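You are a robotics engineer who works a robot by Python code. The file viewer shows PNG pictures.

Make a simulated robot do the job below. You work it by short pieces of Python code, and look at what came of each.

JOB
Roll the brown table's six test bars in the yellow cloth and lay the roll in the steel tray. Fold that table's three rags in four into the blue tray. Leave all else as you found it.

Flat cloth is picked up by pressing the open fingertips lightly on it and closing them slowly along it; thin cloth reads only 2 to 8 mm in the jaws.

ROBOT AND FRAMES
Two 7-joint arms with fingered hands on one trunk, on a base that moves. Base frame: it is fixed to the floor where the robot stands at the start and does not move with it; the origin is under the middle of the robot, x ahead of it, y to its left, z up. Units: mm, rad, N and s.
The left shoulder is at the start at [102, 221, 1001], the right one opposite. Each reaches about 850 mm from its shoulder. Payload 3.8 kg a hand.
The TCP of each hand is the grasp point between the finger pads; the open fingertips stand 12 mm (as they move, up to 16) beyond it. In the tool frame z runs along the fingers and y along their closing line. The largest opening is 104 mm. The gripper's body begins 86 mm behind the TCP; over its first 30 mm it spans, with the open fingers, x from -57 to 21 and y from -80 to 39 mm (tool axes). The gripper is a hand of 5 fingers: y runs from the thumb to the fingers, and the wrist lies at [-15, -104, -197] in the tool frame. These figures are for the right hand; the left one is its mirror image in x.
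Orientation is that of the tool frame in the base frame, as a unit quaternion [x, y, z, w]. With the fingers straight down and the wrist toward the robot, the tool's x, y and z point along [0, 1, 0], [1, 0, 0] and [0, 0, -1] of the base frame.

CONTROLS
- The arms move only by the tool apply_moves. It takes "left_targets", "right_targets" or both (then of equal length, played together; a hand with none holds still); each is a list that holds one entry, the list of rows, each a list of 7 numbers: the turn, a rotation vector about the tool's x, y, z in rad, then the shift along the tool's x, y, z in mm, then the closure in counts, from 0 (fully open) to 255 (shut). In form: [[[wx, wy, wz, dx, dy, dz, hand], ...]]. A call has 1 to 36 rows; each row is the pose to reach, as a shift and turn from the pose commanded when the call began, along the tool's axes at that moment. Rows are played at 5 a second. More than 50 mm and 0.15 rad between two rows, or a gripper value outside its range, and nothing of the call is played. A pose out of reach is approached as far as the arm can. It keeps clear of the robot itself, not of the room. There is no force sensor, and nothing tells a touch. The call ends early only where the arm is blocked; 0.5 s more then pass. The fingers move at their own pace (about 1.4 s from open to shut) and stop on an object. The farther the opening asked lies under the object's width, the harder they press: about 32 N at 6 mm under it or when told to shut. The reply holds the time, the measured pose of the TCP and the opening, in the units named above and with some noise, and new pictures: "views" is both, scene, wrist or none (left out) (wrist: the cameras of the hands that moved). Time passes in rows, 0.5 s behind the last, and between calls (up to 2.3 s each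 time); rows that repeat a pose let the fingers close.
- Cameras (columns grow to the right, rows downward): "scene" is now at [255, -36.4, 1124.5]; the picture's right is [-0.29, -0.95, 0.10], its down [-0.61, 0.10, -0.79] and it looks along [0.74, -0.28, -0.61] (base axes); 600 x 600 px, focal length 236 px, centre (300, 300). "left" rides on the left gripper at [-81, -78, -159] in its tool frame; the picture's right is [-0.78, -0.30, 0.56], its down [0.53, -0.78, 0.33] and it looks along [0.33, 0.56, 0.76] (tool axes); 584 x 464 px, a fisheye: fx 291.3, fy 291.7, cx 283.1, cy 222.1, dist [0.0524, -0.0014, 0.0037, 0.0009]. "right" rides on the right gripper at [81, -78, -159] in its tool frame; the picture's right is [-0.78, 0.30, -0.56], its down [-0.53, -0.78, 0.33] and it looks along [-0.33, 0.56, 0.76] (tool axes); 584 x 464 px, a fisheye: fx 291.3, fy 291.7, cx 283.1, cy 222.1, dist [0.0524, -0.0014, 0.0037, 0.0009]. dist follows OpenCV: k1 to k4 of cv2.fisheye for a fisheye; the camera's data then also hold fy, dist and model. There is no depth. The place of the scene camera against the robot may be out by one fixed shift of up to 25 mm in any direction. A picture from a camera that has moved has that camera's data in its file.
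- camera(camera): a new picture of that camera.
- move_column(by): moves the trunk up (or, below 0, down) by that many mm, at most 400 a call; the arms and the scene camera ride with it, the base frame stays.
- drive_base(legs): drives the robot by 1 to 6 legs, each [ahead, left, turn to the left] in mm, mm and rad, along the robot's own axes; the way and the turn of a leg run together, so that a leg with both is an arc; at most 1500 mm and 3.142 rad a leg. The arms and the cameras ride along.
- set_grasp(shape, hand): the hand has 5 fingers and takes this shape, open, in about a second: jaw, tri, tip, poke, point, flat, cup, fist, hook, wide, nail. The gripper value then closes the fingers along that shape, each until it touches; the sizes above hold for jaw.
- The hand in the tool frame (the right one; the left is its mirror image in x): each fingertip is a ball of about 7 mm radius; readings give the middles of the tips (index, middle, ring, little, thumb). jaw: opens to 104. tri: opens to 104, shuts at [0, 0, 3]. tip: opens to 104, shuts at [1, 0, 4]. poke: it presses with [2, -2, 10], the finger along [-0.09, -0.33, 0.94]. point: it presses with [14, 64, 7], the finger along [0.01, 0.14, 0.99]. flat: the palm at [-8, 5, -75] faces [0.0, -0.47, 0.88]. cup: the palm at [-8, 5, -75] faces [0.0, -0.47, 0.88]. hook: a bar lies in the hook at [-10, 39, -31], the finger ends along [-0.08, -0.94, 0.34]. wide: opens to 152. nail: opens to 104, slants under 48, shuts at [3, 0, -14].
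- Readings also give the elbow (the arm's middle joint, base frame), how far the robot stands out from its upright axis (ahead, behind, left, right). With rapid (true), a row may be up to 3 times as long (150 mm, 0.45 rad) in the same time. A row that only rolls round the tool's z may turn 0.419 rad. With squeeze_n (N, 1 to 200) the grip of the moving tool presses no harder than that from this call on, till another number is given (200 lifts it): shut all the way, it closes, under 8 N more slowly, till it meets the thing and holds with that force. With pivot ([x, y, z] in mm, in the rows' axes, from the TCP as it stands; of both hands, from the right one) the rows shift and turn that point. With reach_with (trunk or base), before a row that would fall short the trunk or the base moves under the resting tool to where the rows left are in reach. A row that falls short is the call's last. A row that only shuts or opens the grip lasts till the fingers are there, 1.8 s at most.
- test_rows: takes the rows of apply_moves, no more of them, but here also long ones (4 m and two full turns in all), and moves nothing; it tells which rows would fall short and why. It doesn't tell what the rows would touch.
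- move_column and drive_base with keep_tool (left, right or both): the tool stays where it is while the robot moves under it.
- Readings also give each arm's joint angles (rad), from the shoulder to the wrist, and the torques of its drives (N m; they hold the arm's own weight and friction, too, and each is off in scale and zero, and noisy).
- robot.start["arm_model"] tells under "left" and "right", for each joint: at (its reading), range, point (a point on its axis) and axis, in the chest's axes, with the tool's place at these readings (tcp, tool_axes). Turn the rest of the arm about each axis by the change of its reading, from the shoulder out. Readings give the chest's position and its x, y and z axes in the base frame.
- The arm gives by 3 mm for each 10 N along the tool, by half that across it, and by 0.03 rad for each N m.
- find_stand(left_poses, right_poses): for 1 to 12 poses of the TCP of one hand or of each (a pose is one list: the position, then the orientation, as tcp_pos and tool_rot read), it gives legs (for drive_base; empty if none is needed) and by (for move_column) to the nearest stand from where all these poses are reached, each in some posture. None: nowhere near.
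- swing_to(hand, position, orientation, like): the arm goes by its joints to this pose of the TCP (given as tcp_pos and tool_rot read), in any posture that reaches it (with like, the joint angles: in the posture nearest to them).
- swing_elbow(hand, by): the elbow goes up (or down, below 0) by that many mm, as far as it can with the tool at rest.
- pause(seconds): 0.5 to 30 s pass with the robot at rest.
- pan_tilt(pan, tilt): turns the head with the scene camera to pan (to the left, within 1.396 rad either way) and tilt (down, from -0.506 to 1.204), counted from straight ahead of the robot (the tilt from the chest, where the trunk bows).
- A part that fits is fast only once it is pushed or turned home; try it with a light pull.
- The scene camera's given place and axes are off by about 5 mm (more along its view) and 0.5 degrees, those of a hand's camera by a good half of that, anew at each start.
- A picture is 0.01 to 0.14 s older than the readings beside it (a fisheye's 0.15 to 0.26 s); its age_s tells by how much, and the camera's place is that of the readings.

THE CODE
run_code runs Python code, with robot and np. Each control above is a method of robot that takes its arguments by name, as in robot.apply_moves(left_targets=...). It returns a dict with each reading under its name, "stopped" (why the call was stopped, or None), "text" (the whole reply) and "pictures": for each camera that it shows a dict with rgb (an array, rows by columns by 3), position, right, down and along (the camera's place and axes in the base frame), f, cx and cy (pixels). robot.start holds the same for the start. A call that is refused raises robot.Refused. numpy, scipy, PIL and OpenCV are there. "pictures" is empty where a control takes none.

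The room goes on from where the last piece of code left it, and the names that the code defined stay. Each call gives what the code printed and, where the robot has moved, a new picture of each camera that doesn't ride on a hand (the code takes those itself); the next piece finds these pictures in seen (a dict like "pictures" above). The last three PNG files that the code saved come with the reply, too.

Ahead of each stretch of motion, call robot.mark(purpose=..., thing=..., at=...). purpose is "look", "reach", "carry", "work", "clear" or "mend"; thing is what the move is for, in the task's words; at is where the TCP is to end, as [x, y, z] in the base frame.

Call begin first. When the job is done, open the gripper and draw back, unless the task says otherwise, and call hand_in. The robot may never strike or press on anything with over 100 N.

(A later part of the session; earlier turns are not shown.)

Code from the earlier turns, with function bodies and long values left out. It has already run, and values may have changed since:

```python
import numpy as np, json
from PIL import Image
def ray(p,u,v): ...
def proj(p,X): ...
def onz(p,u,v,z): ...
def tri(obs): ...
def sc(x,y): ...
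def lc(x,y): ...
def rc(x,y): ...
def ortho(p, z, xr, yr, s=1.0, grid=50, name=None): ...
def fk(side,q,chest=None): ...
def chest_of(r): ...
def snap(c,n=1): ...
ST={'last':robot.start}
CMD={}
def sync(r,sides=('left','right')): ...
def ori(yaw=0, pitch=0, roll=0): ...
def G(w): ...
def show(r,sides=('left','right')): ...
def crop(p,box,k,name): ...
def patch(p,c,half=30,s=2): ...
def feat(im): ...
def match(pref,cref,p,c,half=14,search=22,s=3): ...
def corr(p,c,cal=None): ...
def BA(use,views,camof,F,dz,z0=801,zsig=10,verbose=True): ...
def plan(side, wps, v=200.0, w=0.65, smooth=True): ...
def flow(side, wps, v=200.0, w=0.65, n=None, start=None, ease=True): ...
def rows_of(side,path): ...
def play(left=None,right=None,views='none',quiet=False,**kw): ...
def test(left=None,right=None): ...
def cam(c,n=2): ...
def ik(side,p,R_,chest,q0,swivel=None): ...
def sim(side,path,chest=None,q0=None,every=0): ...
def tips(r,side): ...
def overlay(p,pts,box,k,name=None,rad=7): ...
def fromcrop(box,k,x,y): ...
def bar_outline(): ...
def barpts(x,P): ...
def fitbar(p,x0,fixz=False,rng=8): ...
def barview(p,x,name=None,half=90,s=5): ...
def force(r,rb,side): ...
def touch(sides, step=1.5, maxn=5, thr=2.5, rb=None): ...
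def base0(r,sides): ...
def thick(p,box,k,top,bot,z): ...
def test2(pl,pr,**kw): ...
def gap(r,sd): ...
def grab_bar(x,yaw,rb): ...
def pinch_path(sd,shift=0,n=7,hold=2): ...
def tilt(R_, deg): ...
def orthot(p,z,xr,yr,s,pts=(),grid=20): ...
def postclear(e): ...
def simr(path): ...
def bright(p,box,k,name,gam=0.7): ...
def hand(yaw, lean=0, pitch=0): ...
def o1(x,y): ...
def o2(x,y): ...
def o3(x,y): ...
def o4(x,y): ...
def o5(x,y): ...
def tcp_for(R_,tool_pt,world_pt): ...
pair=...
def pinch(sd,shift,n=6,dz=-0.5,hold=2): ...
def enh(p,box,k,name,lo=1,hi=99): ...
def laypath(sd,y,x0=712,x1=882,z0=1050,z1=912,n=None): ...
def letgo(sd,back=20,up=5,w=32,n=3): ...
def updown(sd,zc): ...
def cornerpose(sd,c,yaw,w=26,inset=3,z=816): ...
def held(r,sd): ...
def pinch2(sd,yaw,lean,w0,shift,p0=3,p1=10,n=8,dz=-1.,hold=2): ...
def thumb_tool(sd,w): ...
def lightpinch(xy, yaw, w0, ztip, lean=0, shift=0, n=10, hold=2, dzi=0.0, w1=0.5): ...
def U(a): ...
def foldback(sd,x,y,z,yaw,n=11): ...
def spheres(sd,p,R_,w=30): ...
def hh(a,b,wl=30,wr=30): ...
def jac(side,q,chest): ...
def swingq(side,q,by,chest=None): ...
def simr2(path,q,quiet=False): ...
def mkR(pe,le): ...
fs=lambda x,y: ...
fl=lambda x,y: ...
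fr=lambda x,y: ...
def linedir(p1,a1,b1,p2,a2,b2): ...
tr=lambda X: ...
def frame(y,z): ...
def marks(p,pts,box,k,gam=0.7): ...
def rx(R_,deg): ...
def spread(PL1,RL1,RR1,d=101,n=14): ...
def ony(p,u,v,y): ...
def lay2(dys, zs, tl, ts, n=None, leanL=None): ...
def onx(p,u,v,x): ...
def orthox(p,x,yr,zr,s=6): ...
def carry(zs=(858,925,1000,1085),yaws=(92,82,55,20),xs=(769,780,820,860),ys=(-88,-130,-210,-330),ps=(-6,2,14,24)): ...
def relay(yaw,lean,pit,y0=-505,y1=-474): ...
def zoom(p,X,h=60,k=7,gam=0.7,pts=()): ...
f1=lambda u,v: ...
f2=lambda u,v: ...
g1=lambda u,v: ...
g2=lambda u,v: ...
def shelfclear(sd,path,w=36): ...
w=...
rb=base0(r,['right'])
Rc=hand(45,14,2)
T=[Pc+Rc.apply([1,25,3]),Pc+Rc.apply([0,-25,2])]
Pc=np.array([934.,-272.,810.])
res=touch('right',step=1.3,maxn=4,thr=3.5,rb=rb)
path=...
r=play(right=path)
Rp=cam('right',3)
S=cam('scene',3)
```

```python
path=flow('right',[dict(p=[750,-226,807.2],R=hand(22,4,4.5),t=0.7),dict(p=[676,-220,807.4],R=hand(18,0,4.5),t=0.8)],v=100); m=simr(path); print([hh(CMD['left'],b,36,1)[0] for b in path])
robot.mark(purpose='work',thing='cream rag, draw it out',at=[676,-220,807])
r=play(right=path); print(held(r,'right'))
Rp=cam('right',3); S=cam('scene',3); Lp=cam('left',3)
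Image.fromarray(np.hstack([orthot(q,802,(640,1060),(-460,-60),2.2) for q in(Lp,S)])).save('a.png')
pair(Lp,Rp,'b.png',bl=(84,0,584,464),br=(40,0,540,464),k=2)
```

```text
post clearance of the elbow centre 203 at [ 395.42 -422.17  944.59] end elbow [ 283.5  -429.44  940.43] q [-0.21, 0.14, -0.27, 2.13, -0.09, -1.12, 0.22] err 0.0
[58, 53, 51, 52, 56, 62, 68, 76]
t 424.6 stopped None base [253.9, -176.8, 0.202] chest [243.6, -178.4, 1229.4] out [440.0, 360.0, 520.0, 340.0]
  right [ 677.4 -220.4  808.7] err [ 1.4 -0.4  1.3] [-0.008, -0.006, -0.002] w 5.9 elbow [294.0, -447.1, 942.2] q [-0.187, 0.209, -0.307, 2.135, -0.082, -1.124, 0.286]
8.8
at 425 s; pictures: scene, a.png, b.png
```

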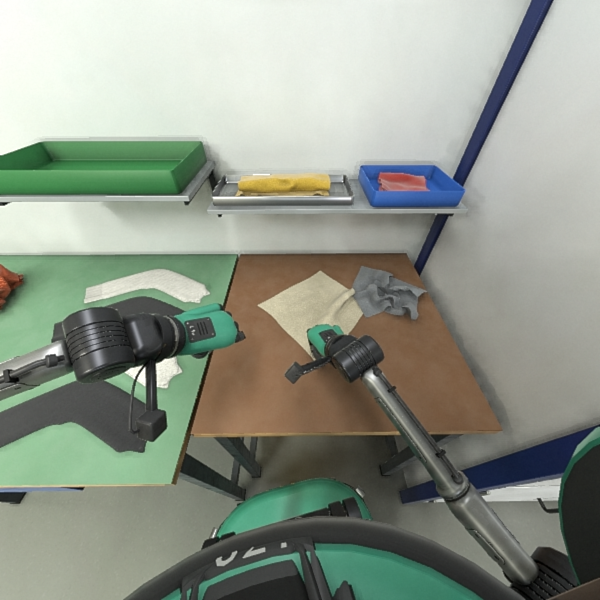

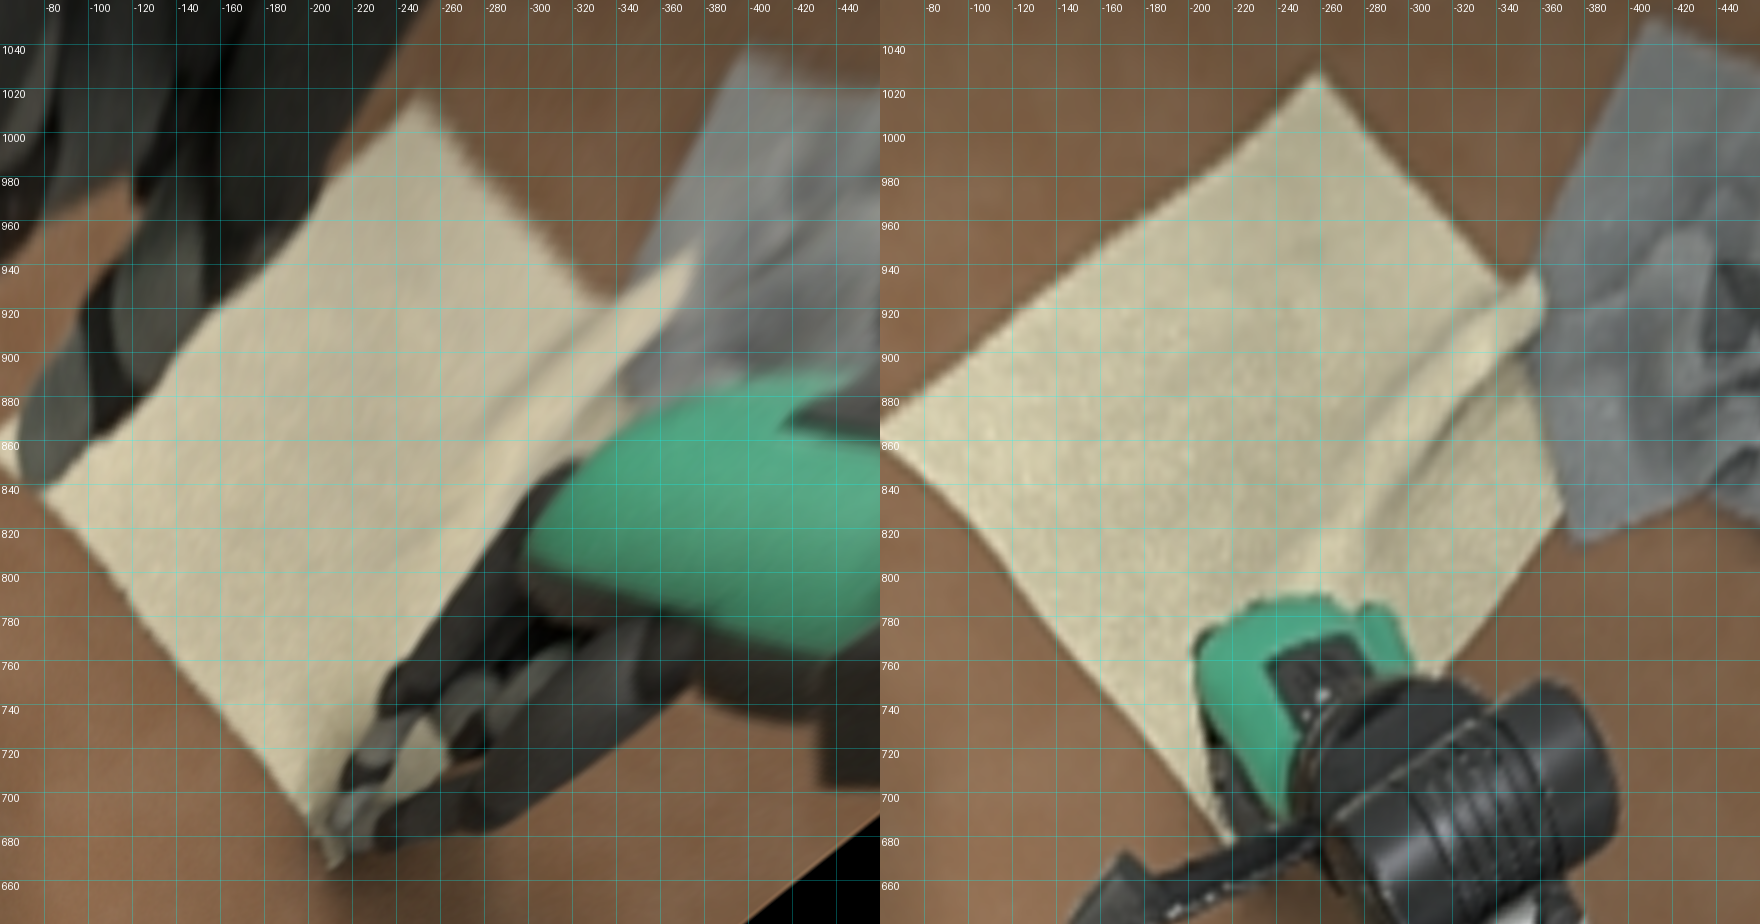

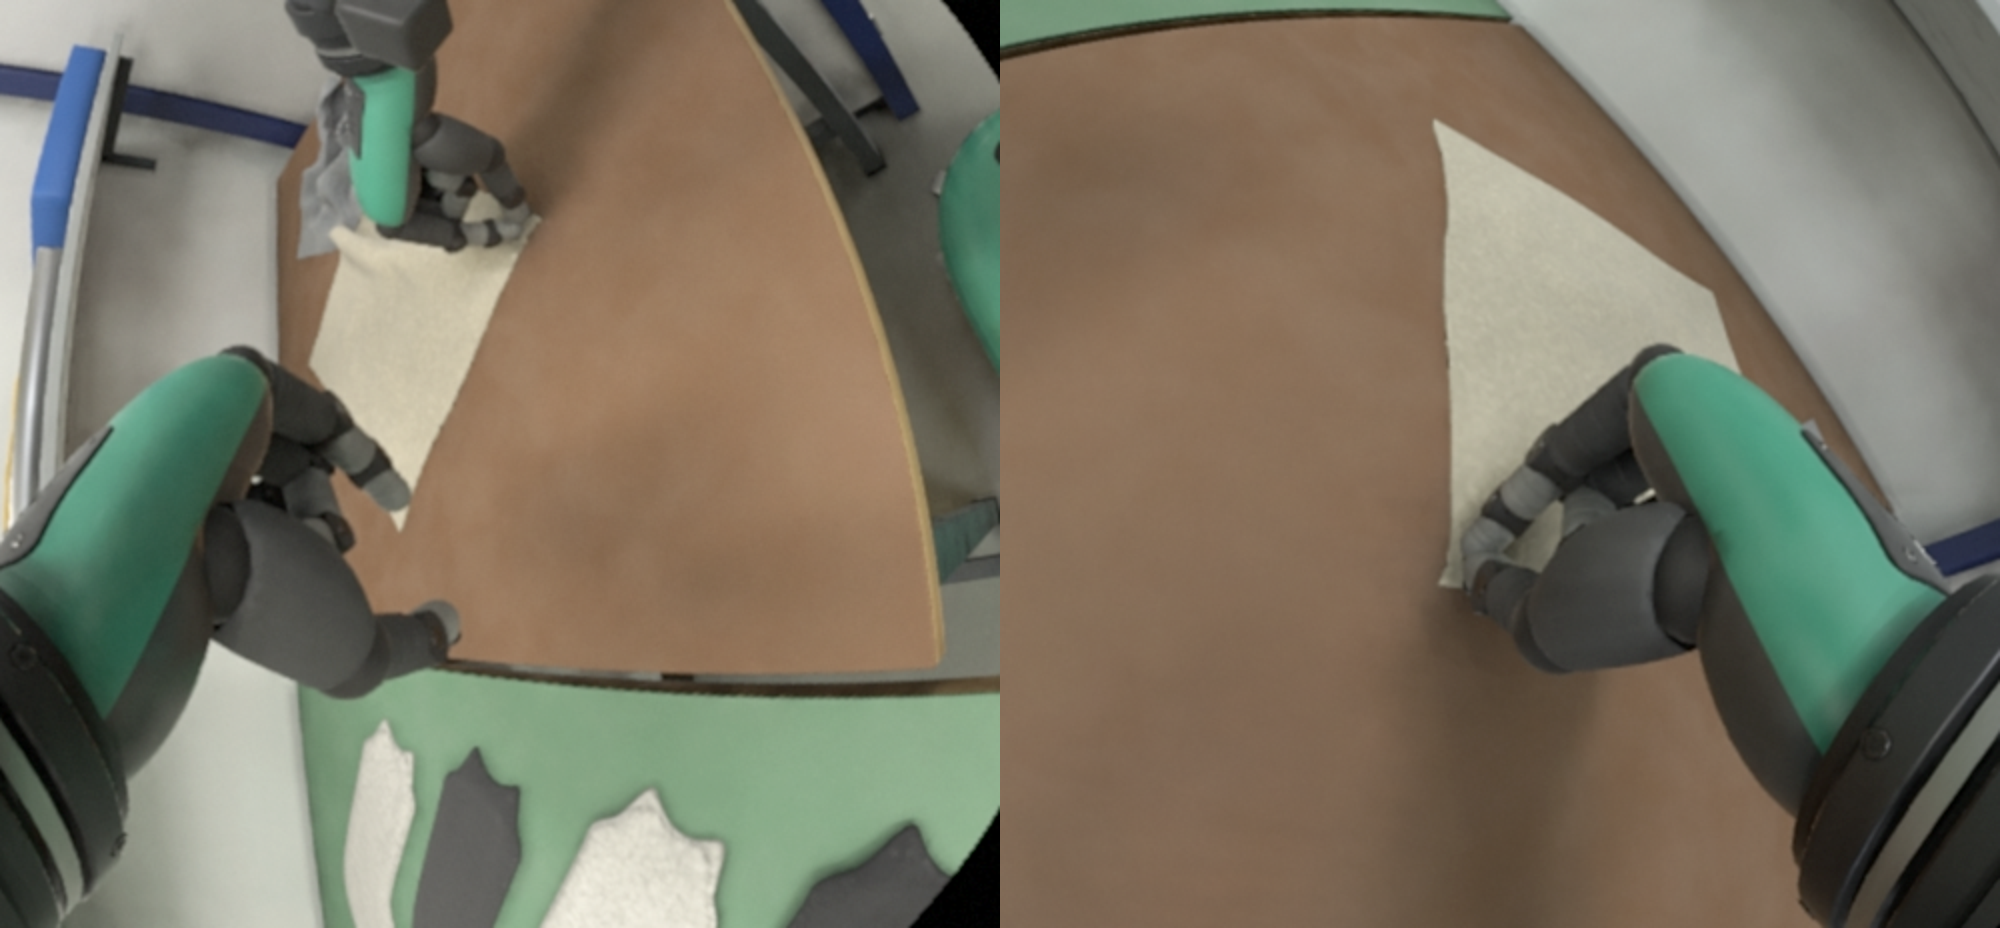

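```python
def armpts(sd,path,q=None):
    chest=chest_of(ST['last']); q=ST['last'][sd+'_joint angles'] if q is None else q; out=[]
    for p,R_,g in path:
        q,e,pts=ik(sd,p,R_,chest,q); sp=spheres(sd,p,R_,104*(1-g/255))
        fa=[np.r_[pts[3]*(1-t)+pts[5]*t,60-22*min(1,t*3)] for t in np.linspace(0,1,7)]
        out.append(np.vstack([sp,fa]))
    return out
def clear2(pl,pr):
    N=max(len(pl),len(pr)); a=armpts('left',list(pl)+[pl[-1]]*(N-len(pl))); b=armpts('right',list(pr)+[pr[-1]]*(N-len(pr)))
    return [int((np.linalg.norm(A[:,None,:3]-B[None,:,:3],axis=2)-A[:,None,3]-B[None,:,3]).min()) for A,B in zip(a,b)], int(min((B[:,1]-B[:,3]).min() for B in b))
Pm=np.array([764.,-297,809])
pl=flow('left',[dict(p=[655,-60,940],R=hand(-62,-30),t=0.9),dict(p=[715,-200,900],R=hand(-52,-33,2),t=0.8),dict(p=Pm+[-6,4,28],R=hand(-44,-33,2),t=0.8),dict(p=Pm,t=0.4)],v=200)
sim('left',pl)
for tgt,Rt in(([860,-440,990],hand(10,5,22)),([840,-450,1020],hand(0,0,25)),([850,-430,1060],hand(0,-10,25))):
    pr=flow('right',[dict(p=[682,-228,850],t=0.4),dict(p=[760,-370,930],R=hand(14,2,14),t=0.8),dict(p=tgt,R=Rt,g=G(50),t=0.7)],v=220); simr(pr); print(clear2(pl,pr))
```

```text
left end elbow [ 459.34   -5.33 1040.88] wrist [ 619.5  -286.46  979.39] q [0.89, -0.23, -1.49, 1.07, 0.01, -1.02, 0.43] worst 0.2 min-y elbow [ 459.34   -5.33 1040.88]
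post clearance of the elbow centre 99 at [ 405.95 -526.81  981.46] end elbow [ 405.95 -526.81  981.46] q [0.15, 0.53, 0.22, 2.0, 0.47, -1.1, 0.02] err 0.0
([71, 64, 63, 76, 95, 103, 98, 89, 90, 95, 96, 84, 82, 87, 95], -586)
post clearance of the elbow centre 118 at [ 393.55 -511.15  969.63] end elbow [ 393.55 -511.15  969.63] q [0.11, 0.45, 0.28, 2.14, 0.33, -1.18, 0.19] err 0.0
([71, 64, 63, 75, 93, 101, 98, 91, 97, 98, 104, 93, 94, 102, 110], -573)
post clearance of the elbow centre 120 at [ 424.42 -502.65  975.66] end elbow [ 424.42 -502.65  975.66] q [0.24, 0.44, 0.29, 2.12, 0.43, -1.27, 0.27] err 0.0
([71, 64, 65, 81, 103, 111, 103, 102, 117, 125, 139, 128, 128, 134, 140], -572)
at 425 s; pictures: none, as the robot has not moved
```

```python
pl=flow('left',[dict(p=[655,-60,940],R=hand(-62,-30),t=0.9),dict(p=[715,-200,900],R=hand(-52,-33,2),t=0.8),dict(p=Pm+[-6,4,30],R=hand(-44,-33,2),t=0.8)],v=200)
pr=flow('right',[dict(p=[682,-228,850],t=0.4),dict(p=[760,-340,945],R=hand(12,-2,14),t=0.9),dict(p=[835,-395,1045],R=hand(0,-10,25),g=G(50),t=0.9)],v=220); m=simr(pr); print(clear2(pl,pr),shelfclear('right',pr,50))
if test2(pl,pr) and m>105:
    robot.mark(purpose='reach',thing='cream rag, middle of an edge',at=Pm.tolist())
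    r=play(left=pl,right=pr); rb=base0(r,['left'])
    Rp=cam('right',3); S=cam('scene',3); Lp=cam('left',3)
    Rc=hand(-44,-33,2); T=[Pm+Rc.apply([0,25,3]),Pm+Rc.apply([0,-25,3])]
    Image.fromarray(np.hstack([orthot(q,802,(640,900),(-440,-180),3.4,pts=T) for q in(Lp,Rp)])).save('a.png')
    pair(Lp,Rp,'b.png',bl=(84,0,584,464),br=(0,0,500,464),k=2)
```

```text
post clearance of the elbow centre 147 at [ 394.07 -479.86  956.91] end elbow [ 411.05 -475.04  960.11] q [0.2, 0.34, 0.24, 2.19, 0.31, -1.28, 0.29] err 0.0
([71, 64, 67, 80, 98, 102, 96, 99, 98, 101, 105, 93, 90], -547) 39
13 every row is in reach
t 428.6 stopped None base [253.9, -176.8, 0.202] chest [244.5, -178.9, 1229.4] out [570.0, 360.0, 330.0, 400.0]
  left [ 759.  -292.7  838.4] err [ 1.   0.3 -0.6] [0.001, 0.002, -0.002] w 36.9 elbow [473.9, 11.9, 1053.8] q [0.97, -0.175, -1.525, 1.211, 0.087, -1.11, 0.456]
  right [ 835.6 -395.5 1043.4] err [ 0.6 -0.5 -1.6] [0.001, -0.003, -0.0] w 48.1 elbow [410.1, -477.0, 960.0] q [0.194, 0.34, 0.236, 2.194, 0.304, -1.274, 0.291]
at 429 s; pictures: scene, a.png, b.png
```

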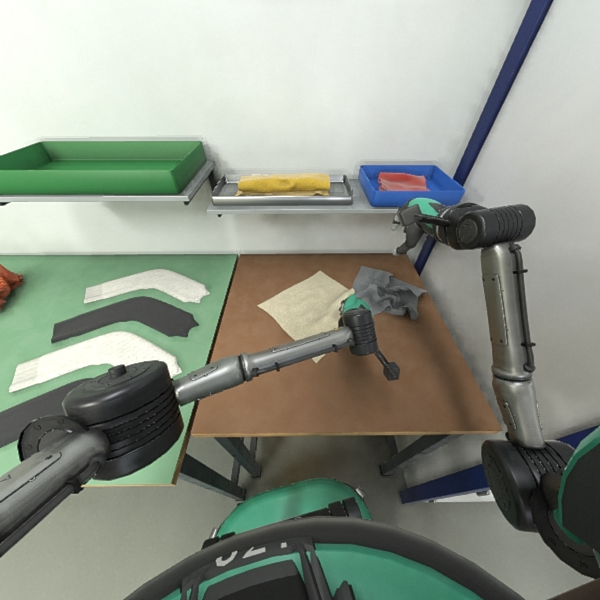

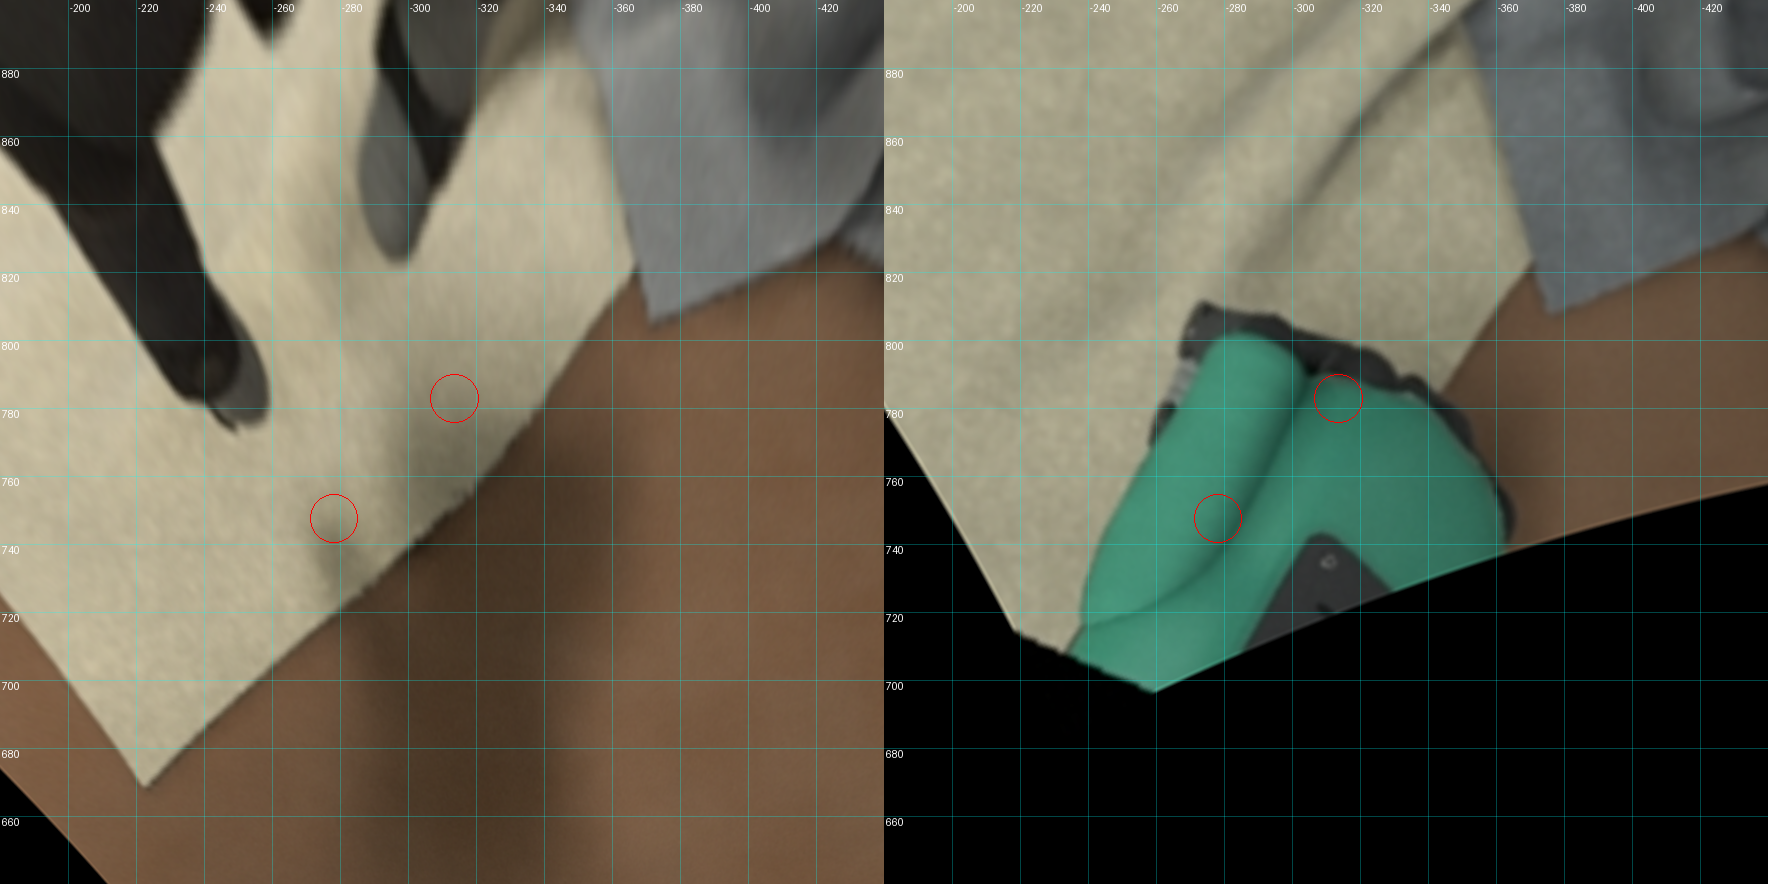

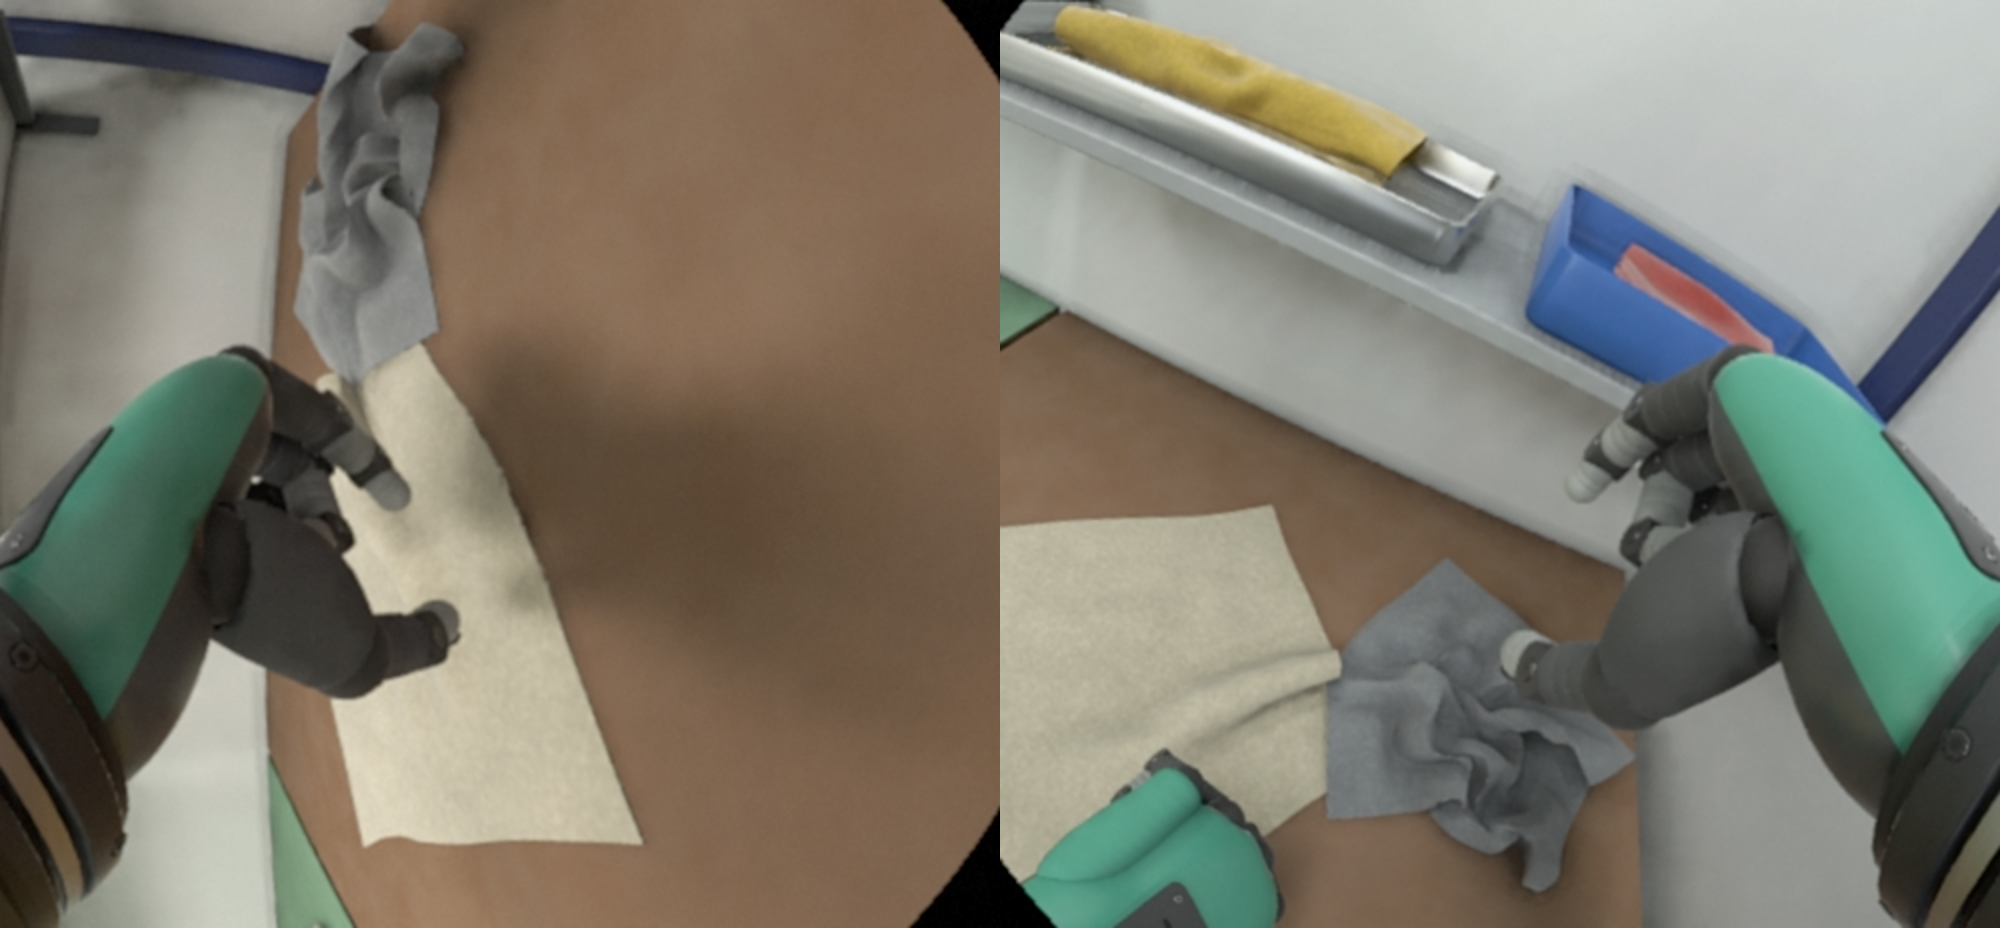

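```python
Image.fromarray(orthot(S,802,(640,1060),(-420,-30),2.4)).save('a.png')
Pm=np.array([758.5,-310.,811.5]); Rc=hand(-43,-33,1.5)
print('free tips',rb['left_fingertips'][0],rb['left_fingertips'][4])
r=play(left=flow('left',[dict(p=Pm+[0,1,9],R=Rc,t=0.5),dict(p=Pm,t=0.4)],v=80),quiet=True)
print(r['left_fingertips'][0],r['left_fingertips'][4],tips(r,'left')[[0,4]],force(r,rb,'left'))
for i in range(3):
    if force(r,rb,'left')[0]>3.8: break
    r=play(left=plan('left',[dict(p=CMD['left'][0]-[0,0,1.4],n=1)]),quiet=True)
    print(CMD['left'][0][2],r['left_fingertips'][0],r['left_fingertips'][4],tips(r,'left')[[0,4],2],force(r,rb,'left'))
Lp=cam('left',3); enh(Lp,(200,170,420,400),4,'b.png')
```

```text
free tips [-0.2, 25.0, 3.6] [-0.5, -26.1, 3.3]
[-0.2, 25.0, 3.6] [0.8, -26.2, 3.1] [[ 779.12 -325.97  809.06]
 [ 742.58 -290.09  808.82]] (2.007622095556798, 0.50658171800481)
810.1 [-0.2, 25.0, 3.6] [0.8, -26.2, 3.1] [808.73 808.55] (3.679509932140282, 0.5064687083418967)
808.7 [0.0, 23.2, 4.3] [1.8, -25.1, 3.0] [807.45 808.58] (4.407913687627188, 0.5073279246231578)
at 431 s; pictures: scene, a.png, b.png
```

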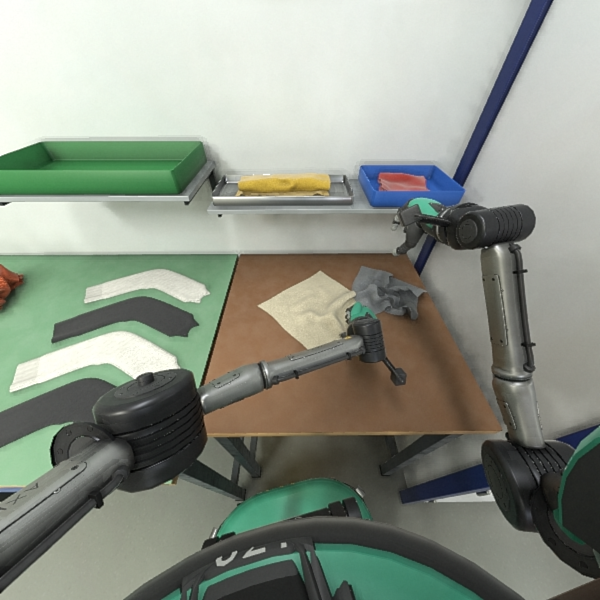

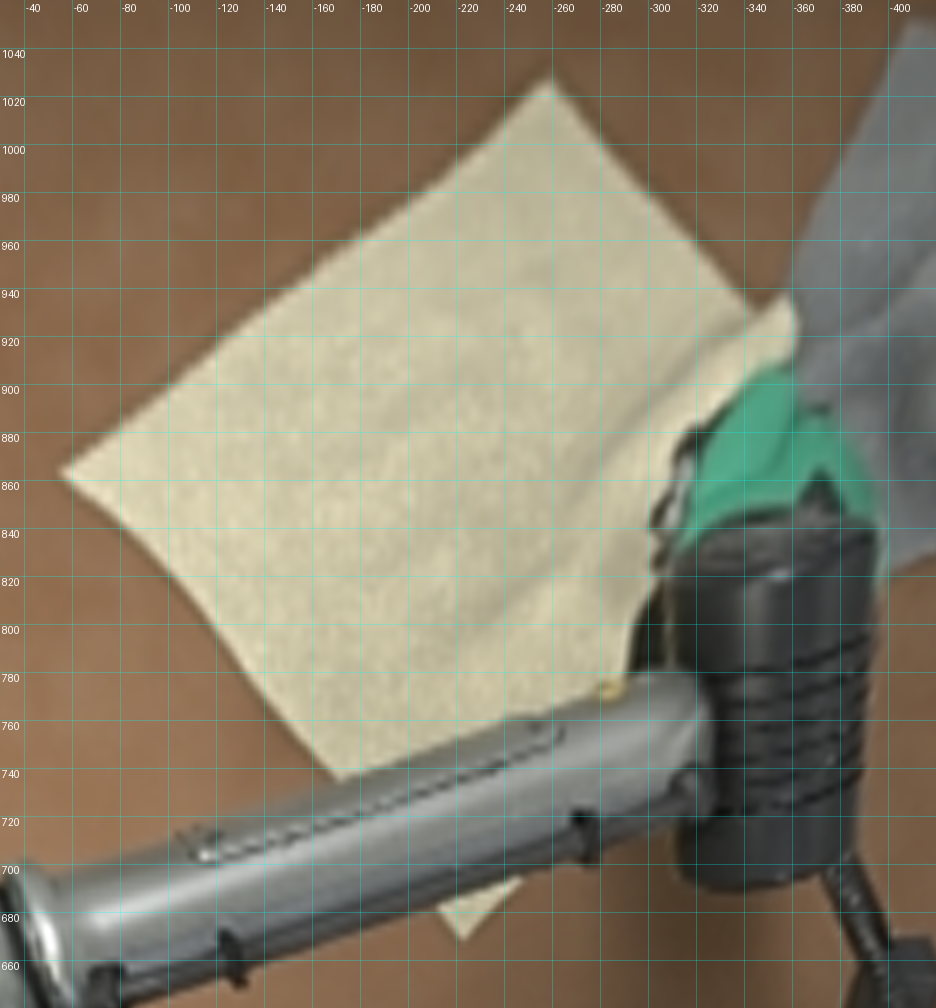

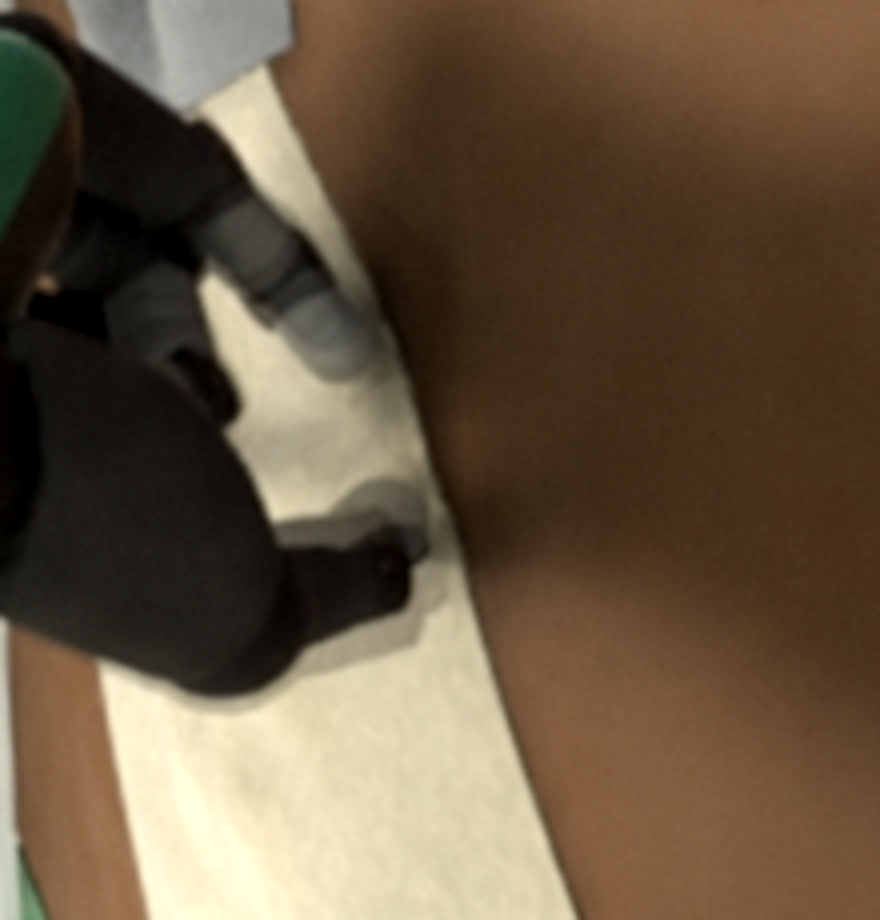

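```python
q=robot.camera(camera='left'); print([k for k in q.keys()])
if 'left_fingertips' in q: print(q['left_fingertips'],q['left_gripper_width'],force(q,rb,'left'))
Lp=cam('left',2); enh(Lp,(200,170,420,400),4,'b.png'); print(CMD['left'][2],G(36))
```

```text
['stopped', 'text', 'taken', 'pictures']
166.73076923076923 166.73076923076923
at 431 s; pictures: b.png
```

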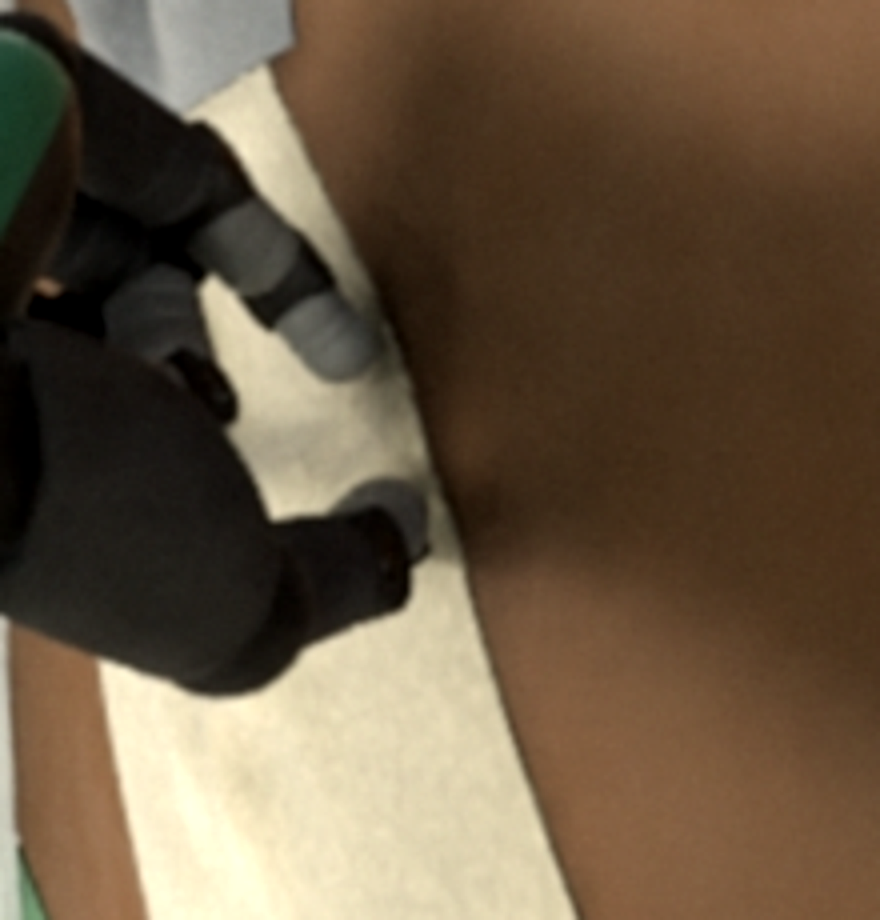

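```python
r=play(left=pinch2('left',-43,-33,30,0,p0=1.5,p1=4,n=7,dz=0.3,hold=2),squeeze_n=12); print(held(r,'left'),force(r,rb,'left'),r['left_fingertips'])
Lp=cam('left',2); enh(Lp,(200,130,440,440),3,'b.png')
Image.fromarray(orthot(Lp,802,(640,900),(-440,-180),3.4)).save('a.png')
```

```text
t 433.5 stopped None base [253.9, -176.8, 0.202] chest [243.8, -178.7, 1229.5] out [570.0, 360.0, 330.0, 400.0]
  left [ 759.4 -309.9  810.7] err [0.9 0.1 1.7] [0.004, 0.003, 0.001] w 10.1 elbow [464.0, -11.0, 1047.1] q [0.925, -0.248, -1.553, 1.068, 0.016, -1.021, 0.51]
14.2 (6.097474516351392, 0.49896262872889935) [[-2.0, 7.3, 1.5], [8.4, -3.4, -58.9], [25.1, -4.0, -65.8], [37.2, -6.7, -70.0], [0.2, -6.9, 1.5]]
at 434 s; pictures: scene, b.png, a.png
```

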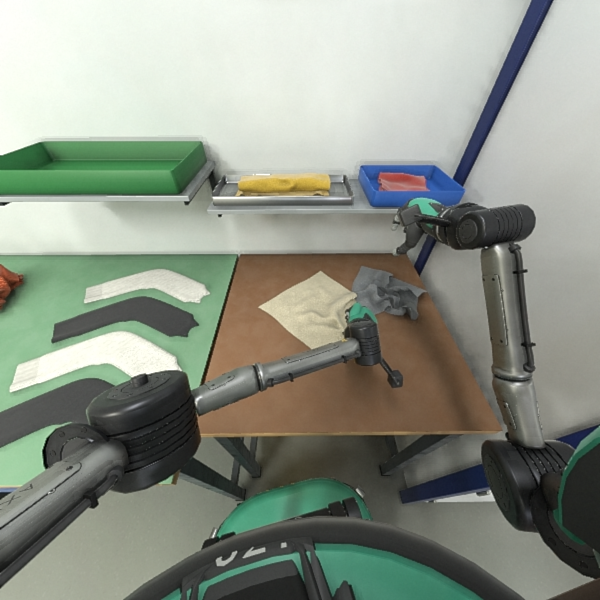

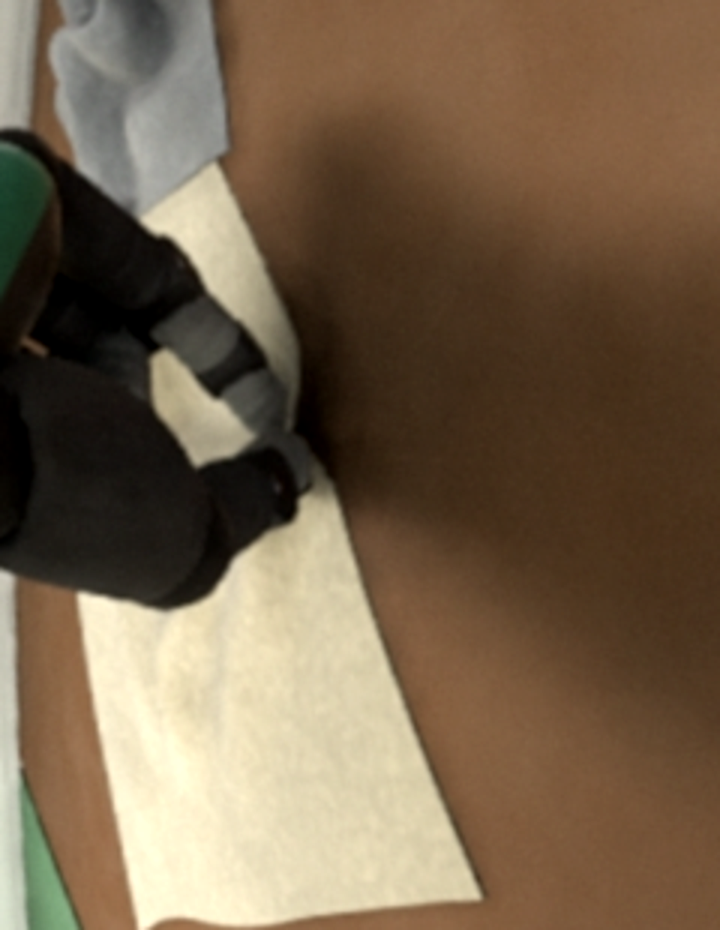

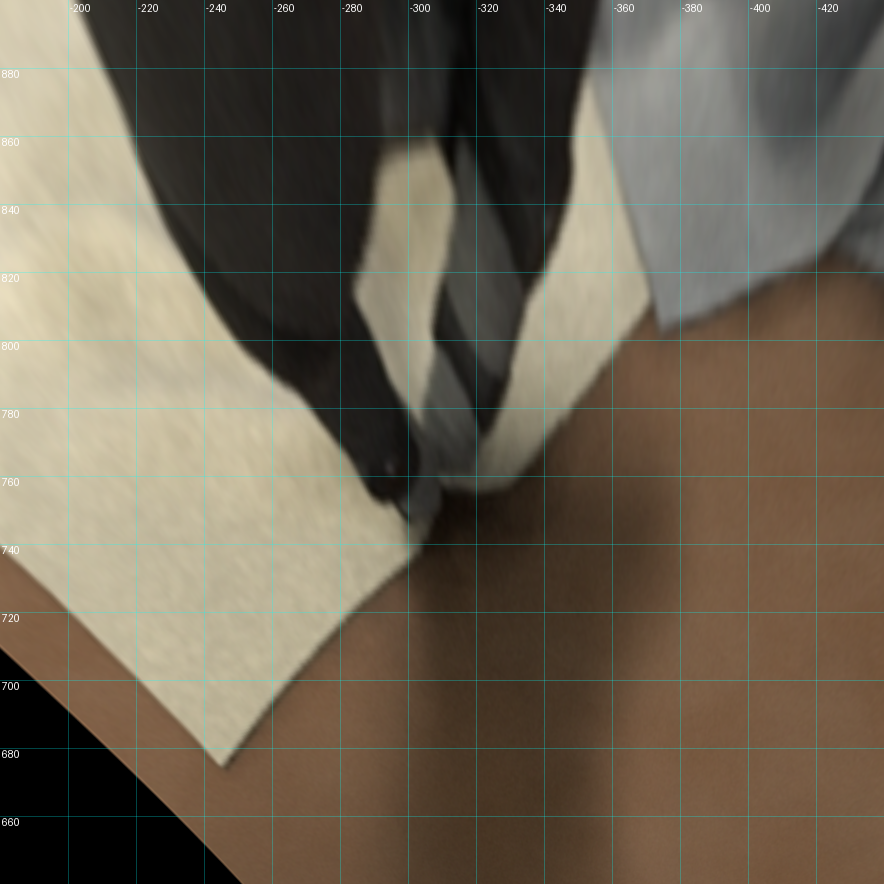

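```python
pl=flow('left',[dict(p=[757,-292,840],R=hand(-42,-30,3),t=0.5),dict(p=[765,-235,925],R=hand(-36,-16,4),t=0.7),dict(p=[765,-175,1030],R=hand(-24,4,6),t=0.8),dict(p=[755,-140,1112],R=hand(-10,18,8),t=0.8)],v=170)
sim('left',pl); print(clear2(pl,[tuple(CMD['right'])]))
robot.mark(purpose='work',thing='cream rag, first fold',at=pl[-1][0].tolist())
r=play(left=pl); print(held(r,'left'))
r=robot.pause(seconds=0.8); ST['last']=r
Rp=cam('right',3); S=cam('scene',3); Lp=cam('left',3)
crop(S,(190,150,410,370),5,'a.png')
pair(Lp,Rp,'b.png',bl=(84,0,584,464),br=(0,0,500,464),k=2)
```

```text
left end elbow [ 469.16  151.55 1079.45] wrist [ 638.28  -48.25 1279.27] q [1.02, 0.27, -0.75, 1.88, 0.7, -1.5, 0.8] worst 0.0 min-y elbow [ 465.76   -1.28 1047.43]
([101, 94, 89, 81, 73, 76, 67, 58, 63, 79, 96, 115, 135, 153], -536)
t 437.1 stopped None base [253.9, -176.7, 0.202] chest [244.3, -178.8, 1229.5] out [570.0, 360.0, 370.0, 400.0]
  left [ 755.3 -139.7 1111.4] err [ 0.3  0.3 -0.6] [0.0, 0.003, 0.0] w 3.6 elbow [472.1, 179.1, 1109.1] q [1.133, 0.368, -0.873, 1.885, 0.796, -1.415, 0.897]
14.9
at 440 s; pictures: scene, a.png, b.png
```

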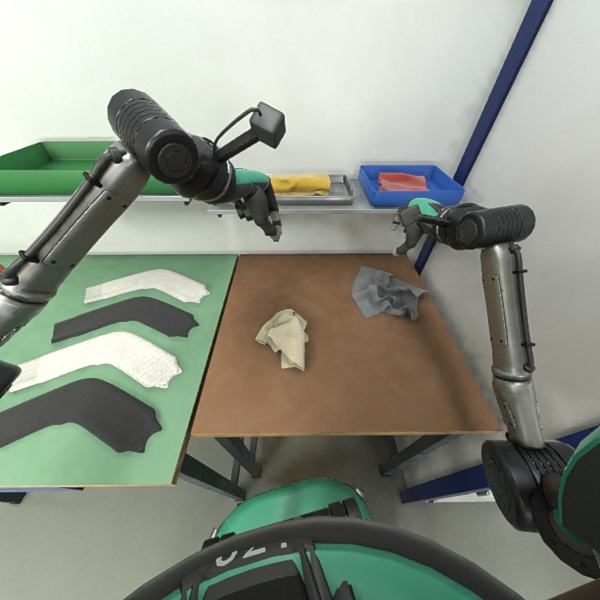

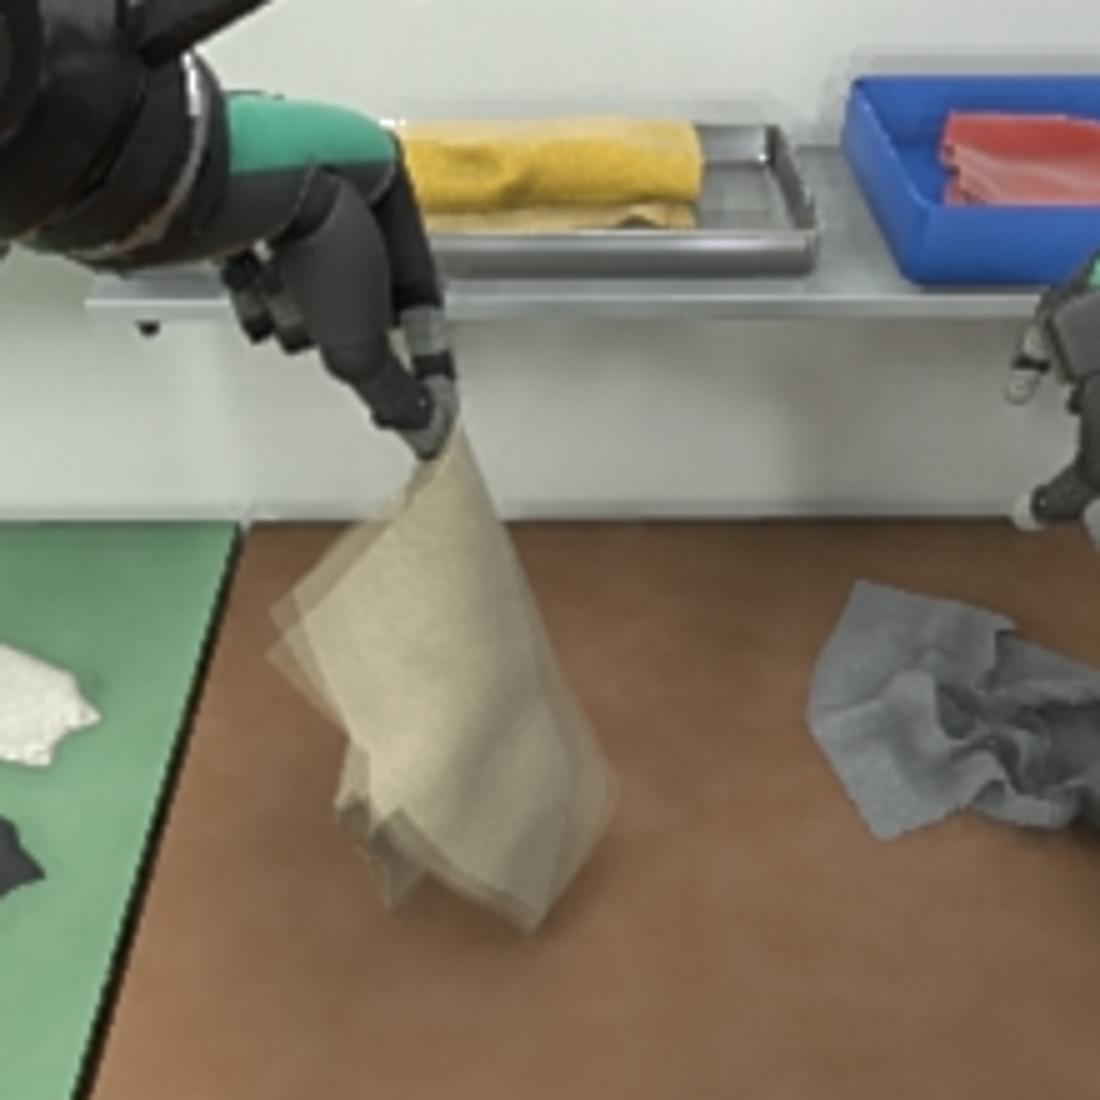

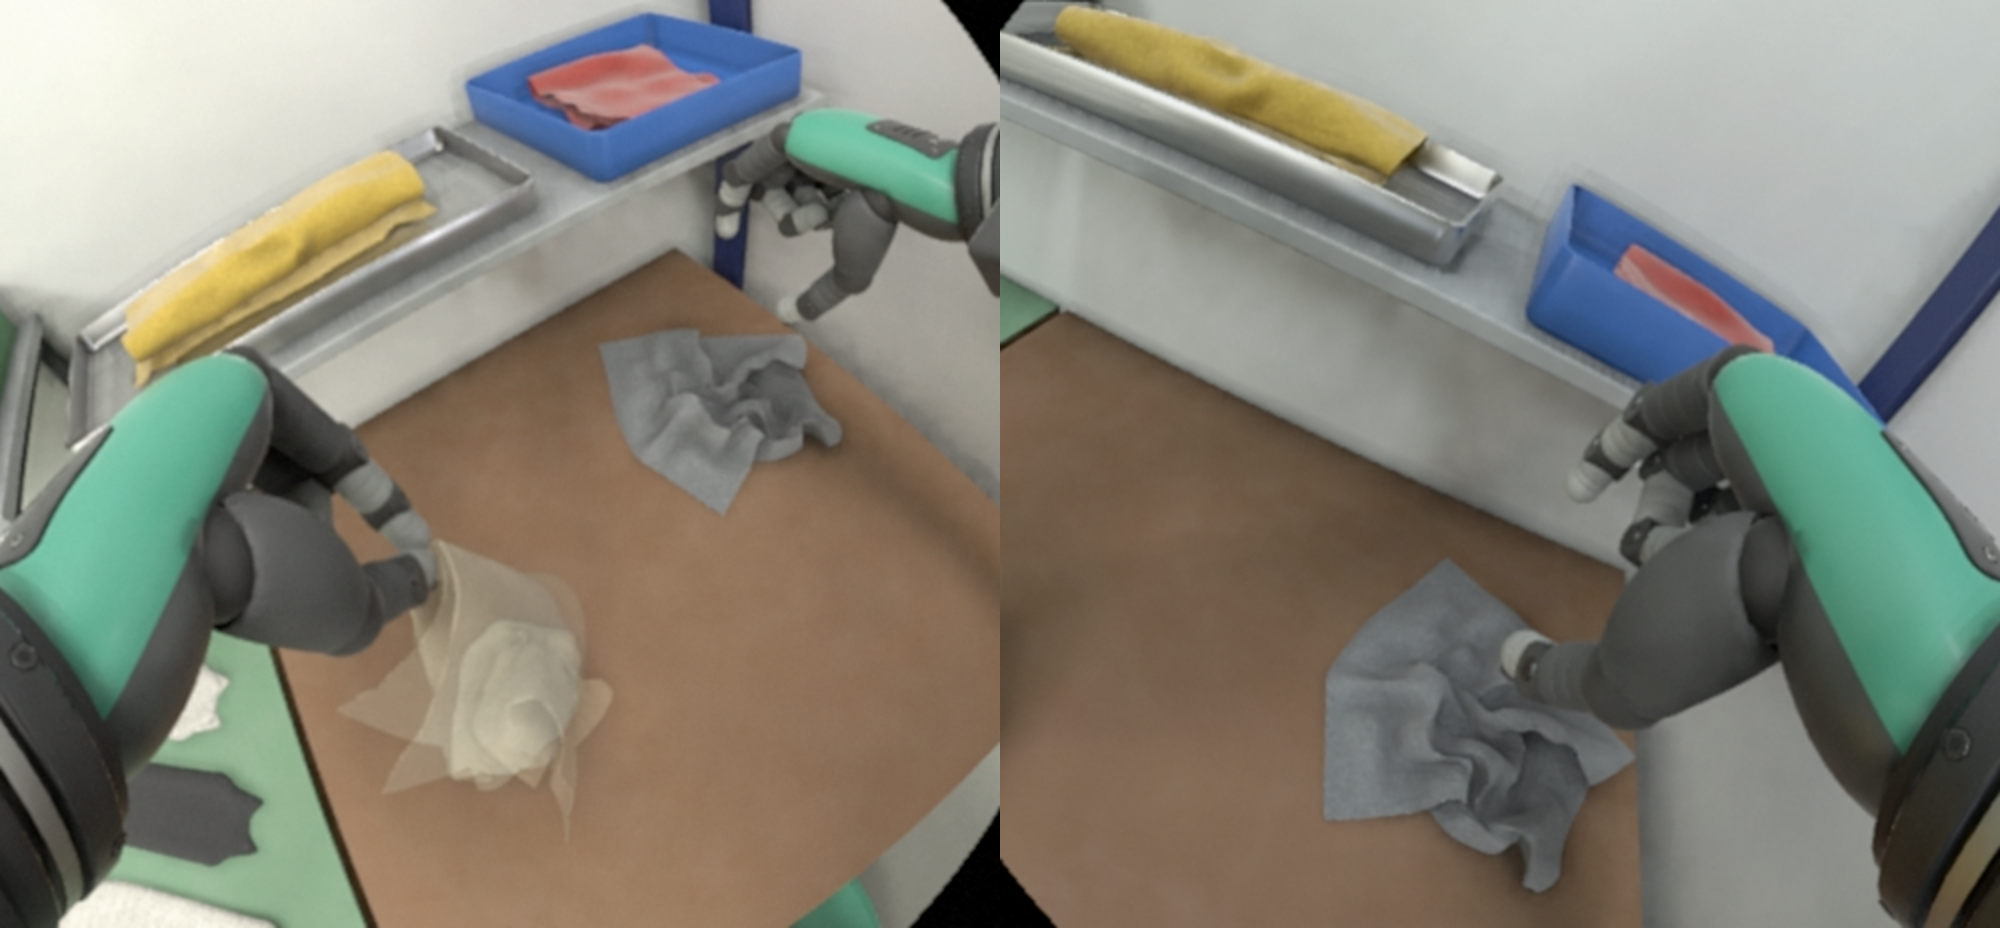

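```python
S=cam('scene',4); Lp=cam('left',4)
Image.fromarray(np.hstack([orthot(q,803,(620,880),(-260,-10),3.6) for q in(S,Lp)])).save('a.png')
Image.fromarray(np.hstack([zoom(S,[740,-135,810],42,11,1),zoom(Lp,[740,-135,810],66,7,1)])).save('b.png')
```

```text
(239, 295, 323, 379)
(283, 300, 415, 432)
at 441 s; pictures: a.png, b.png
```

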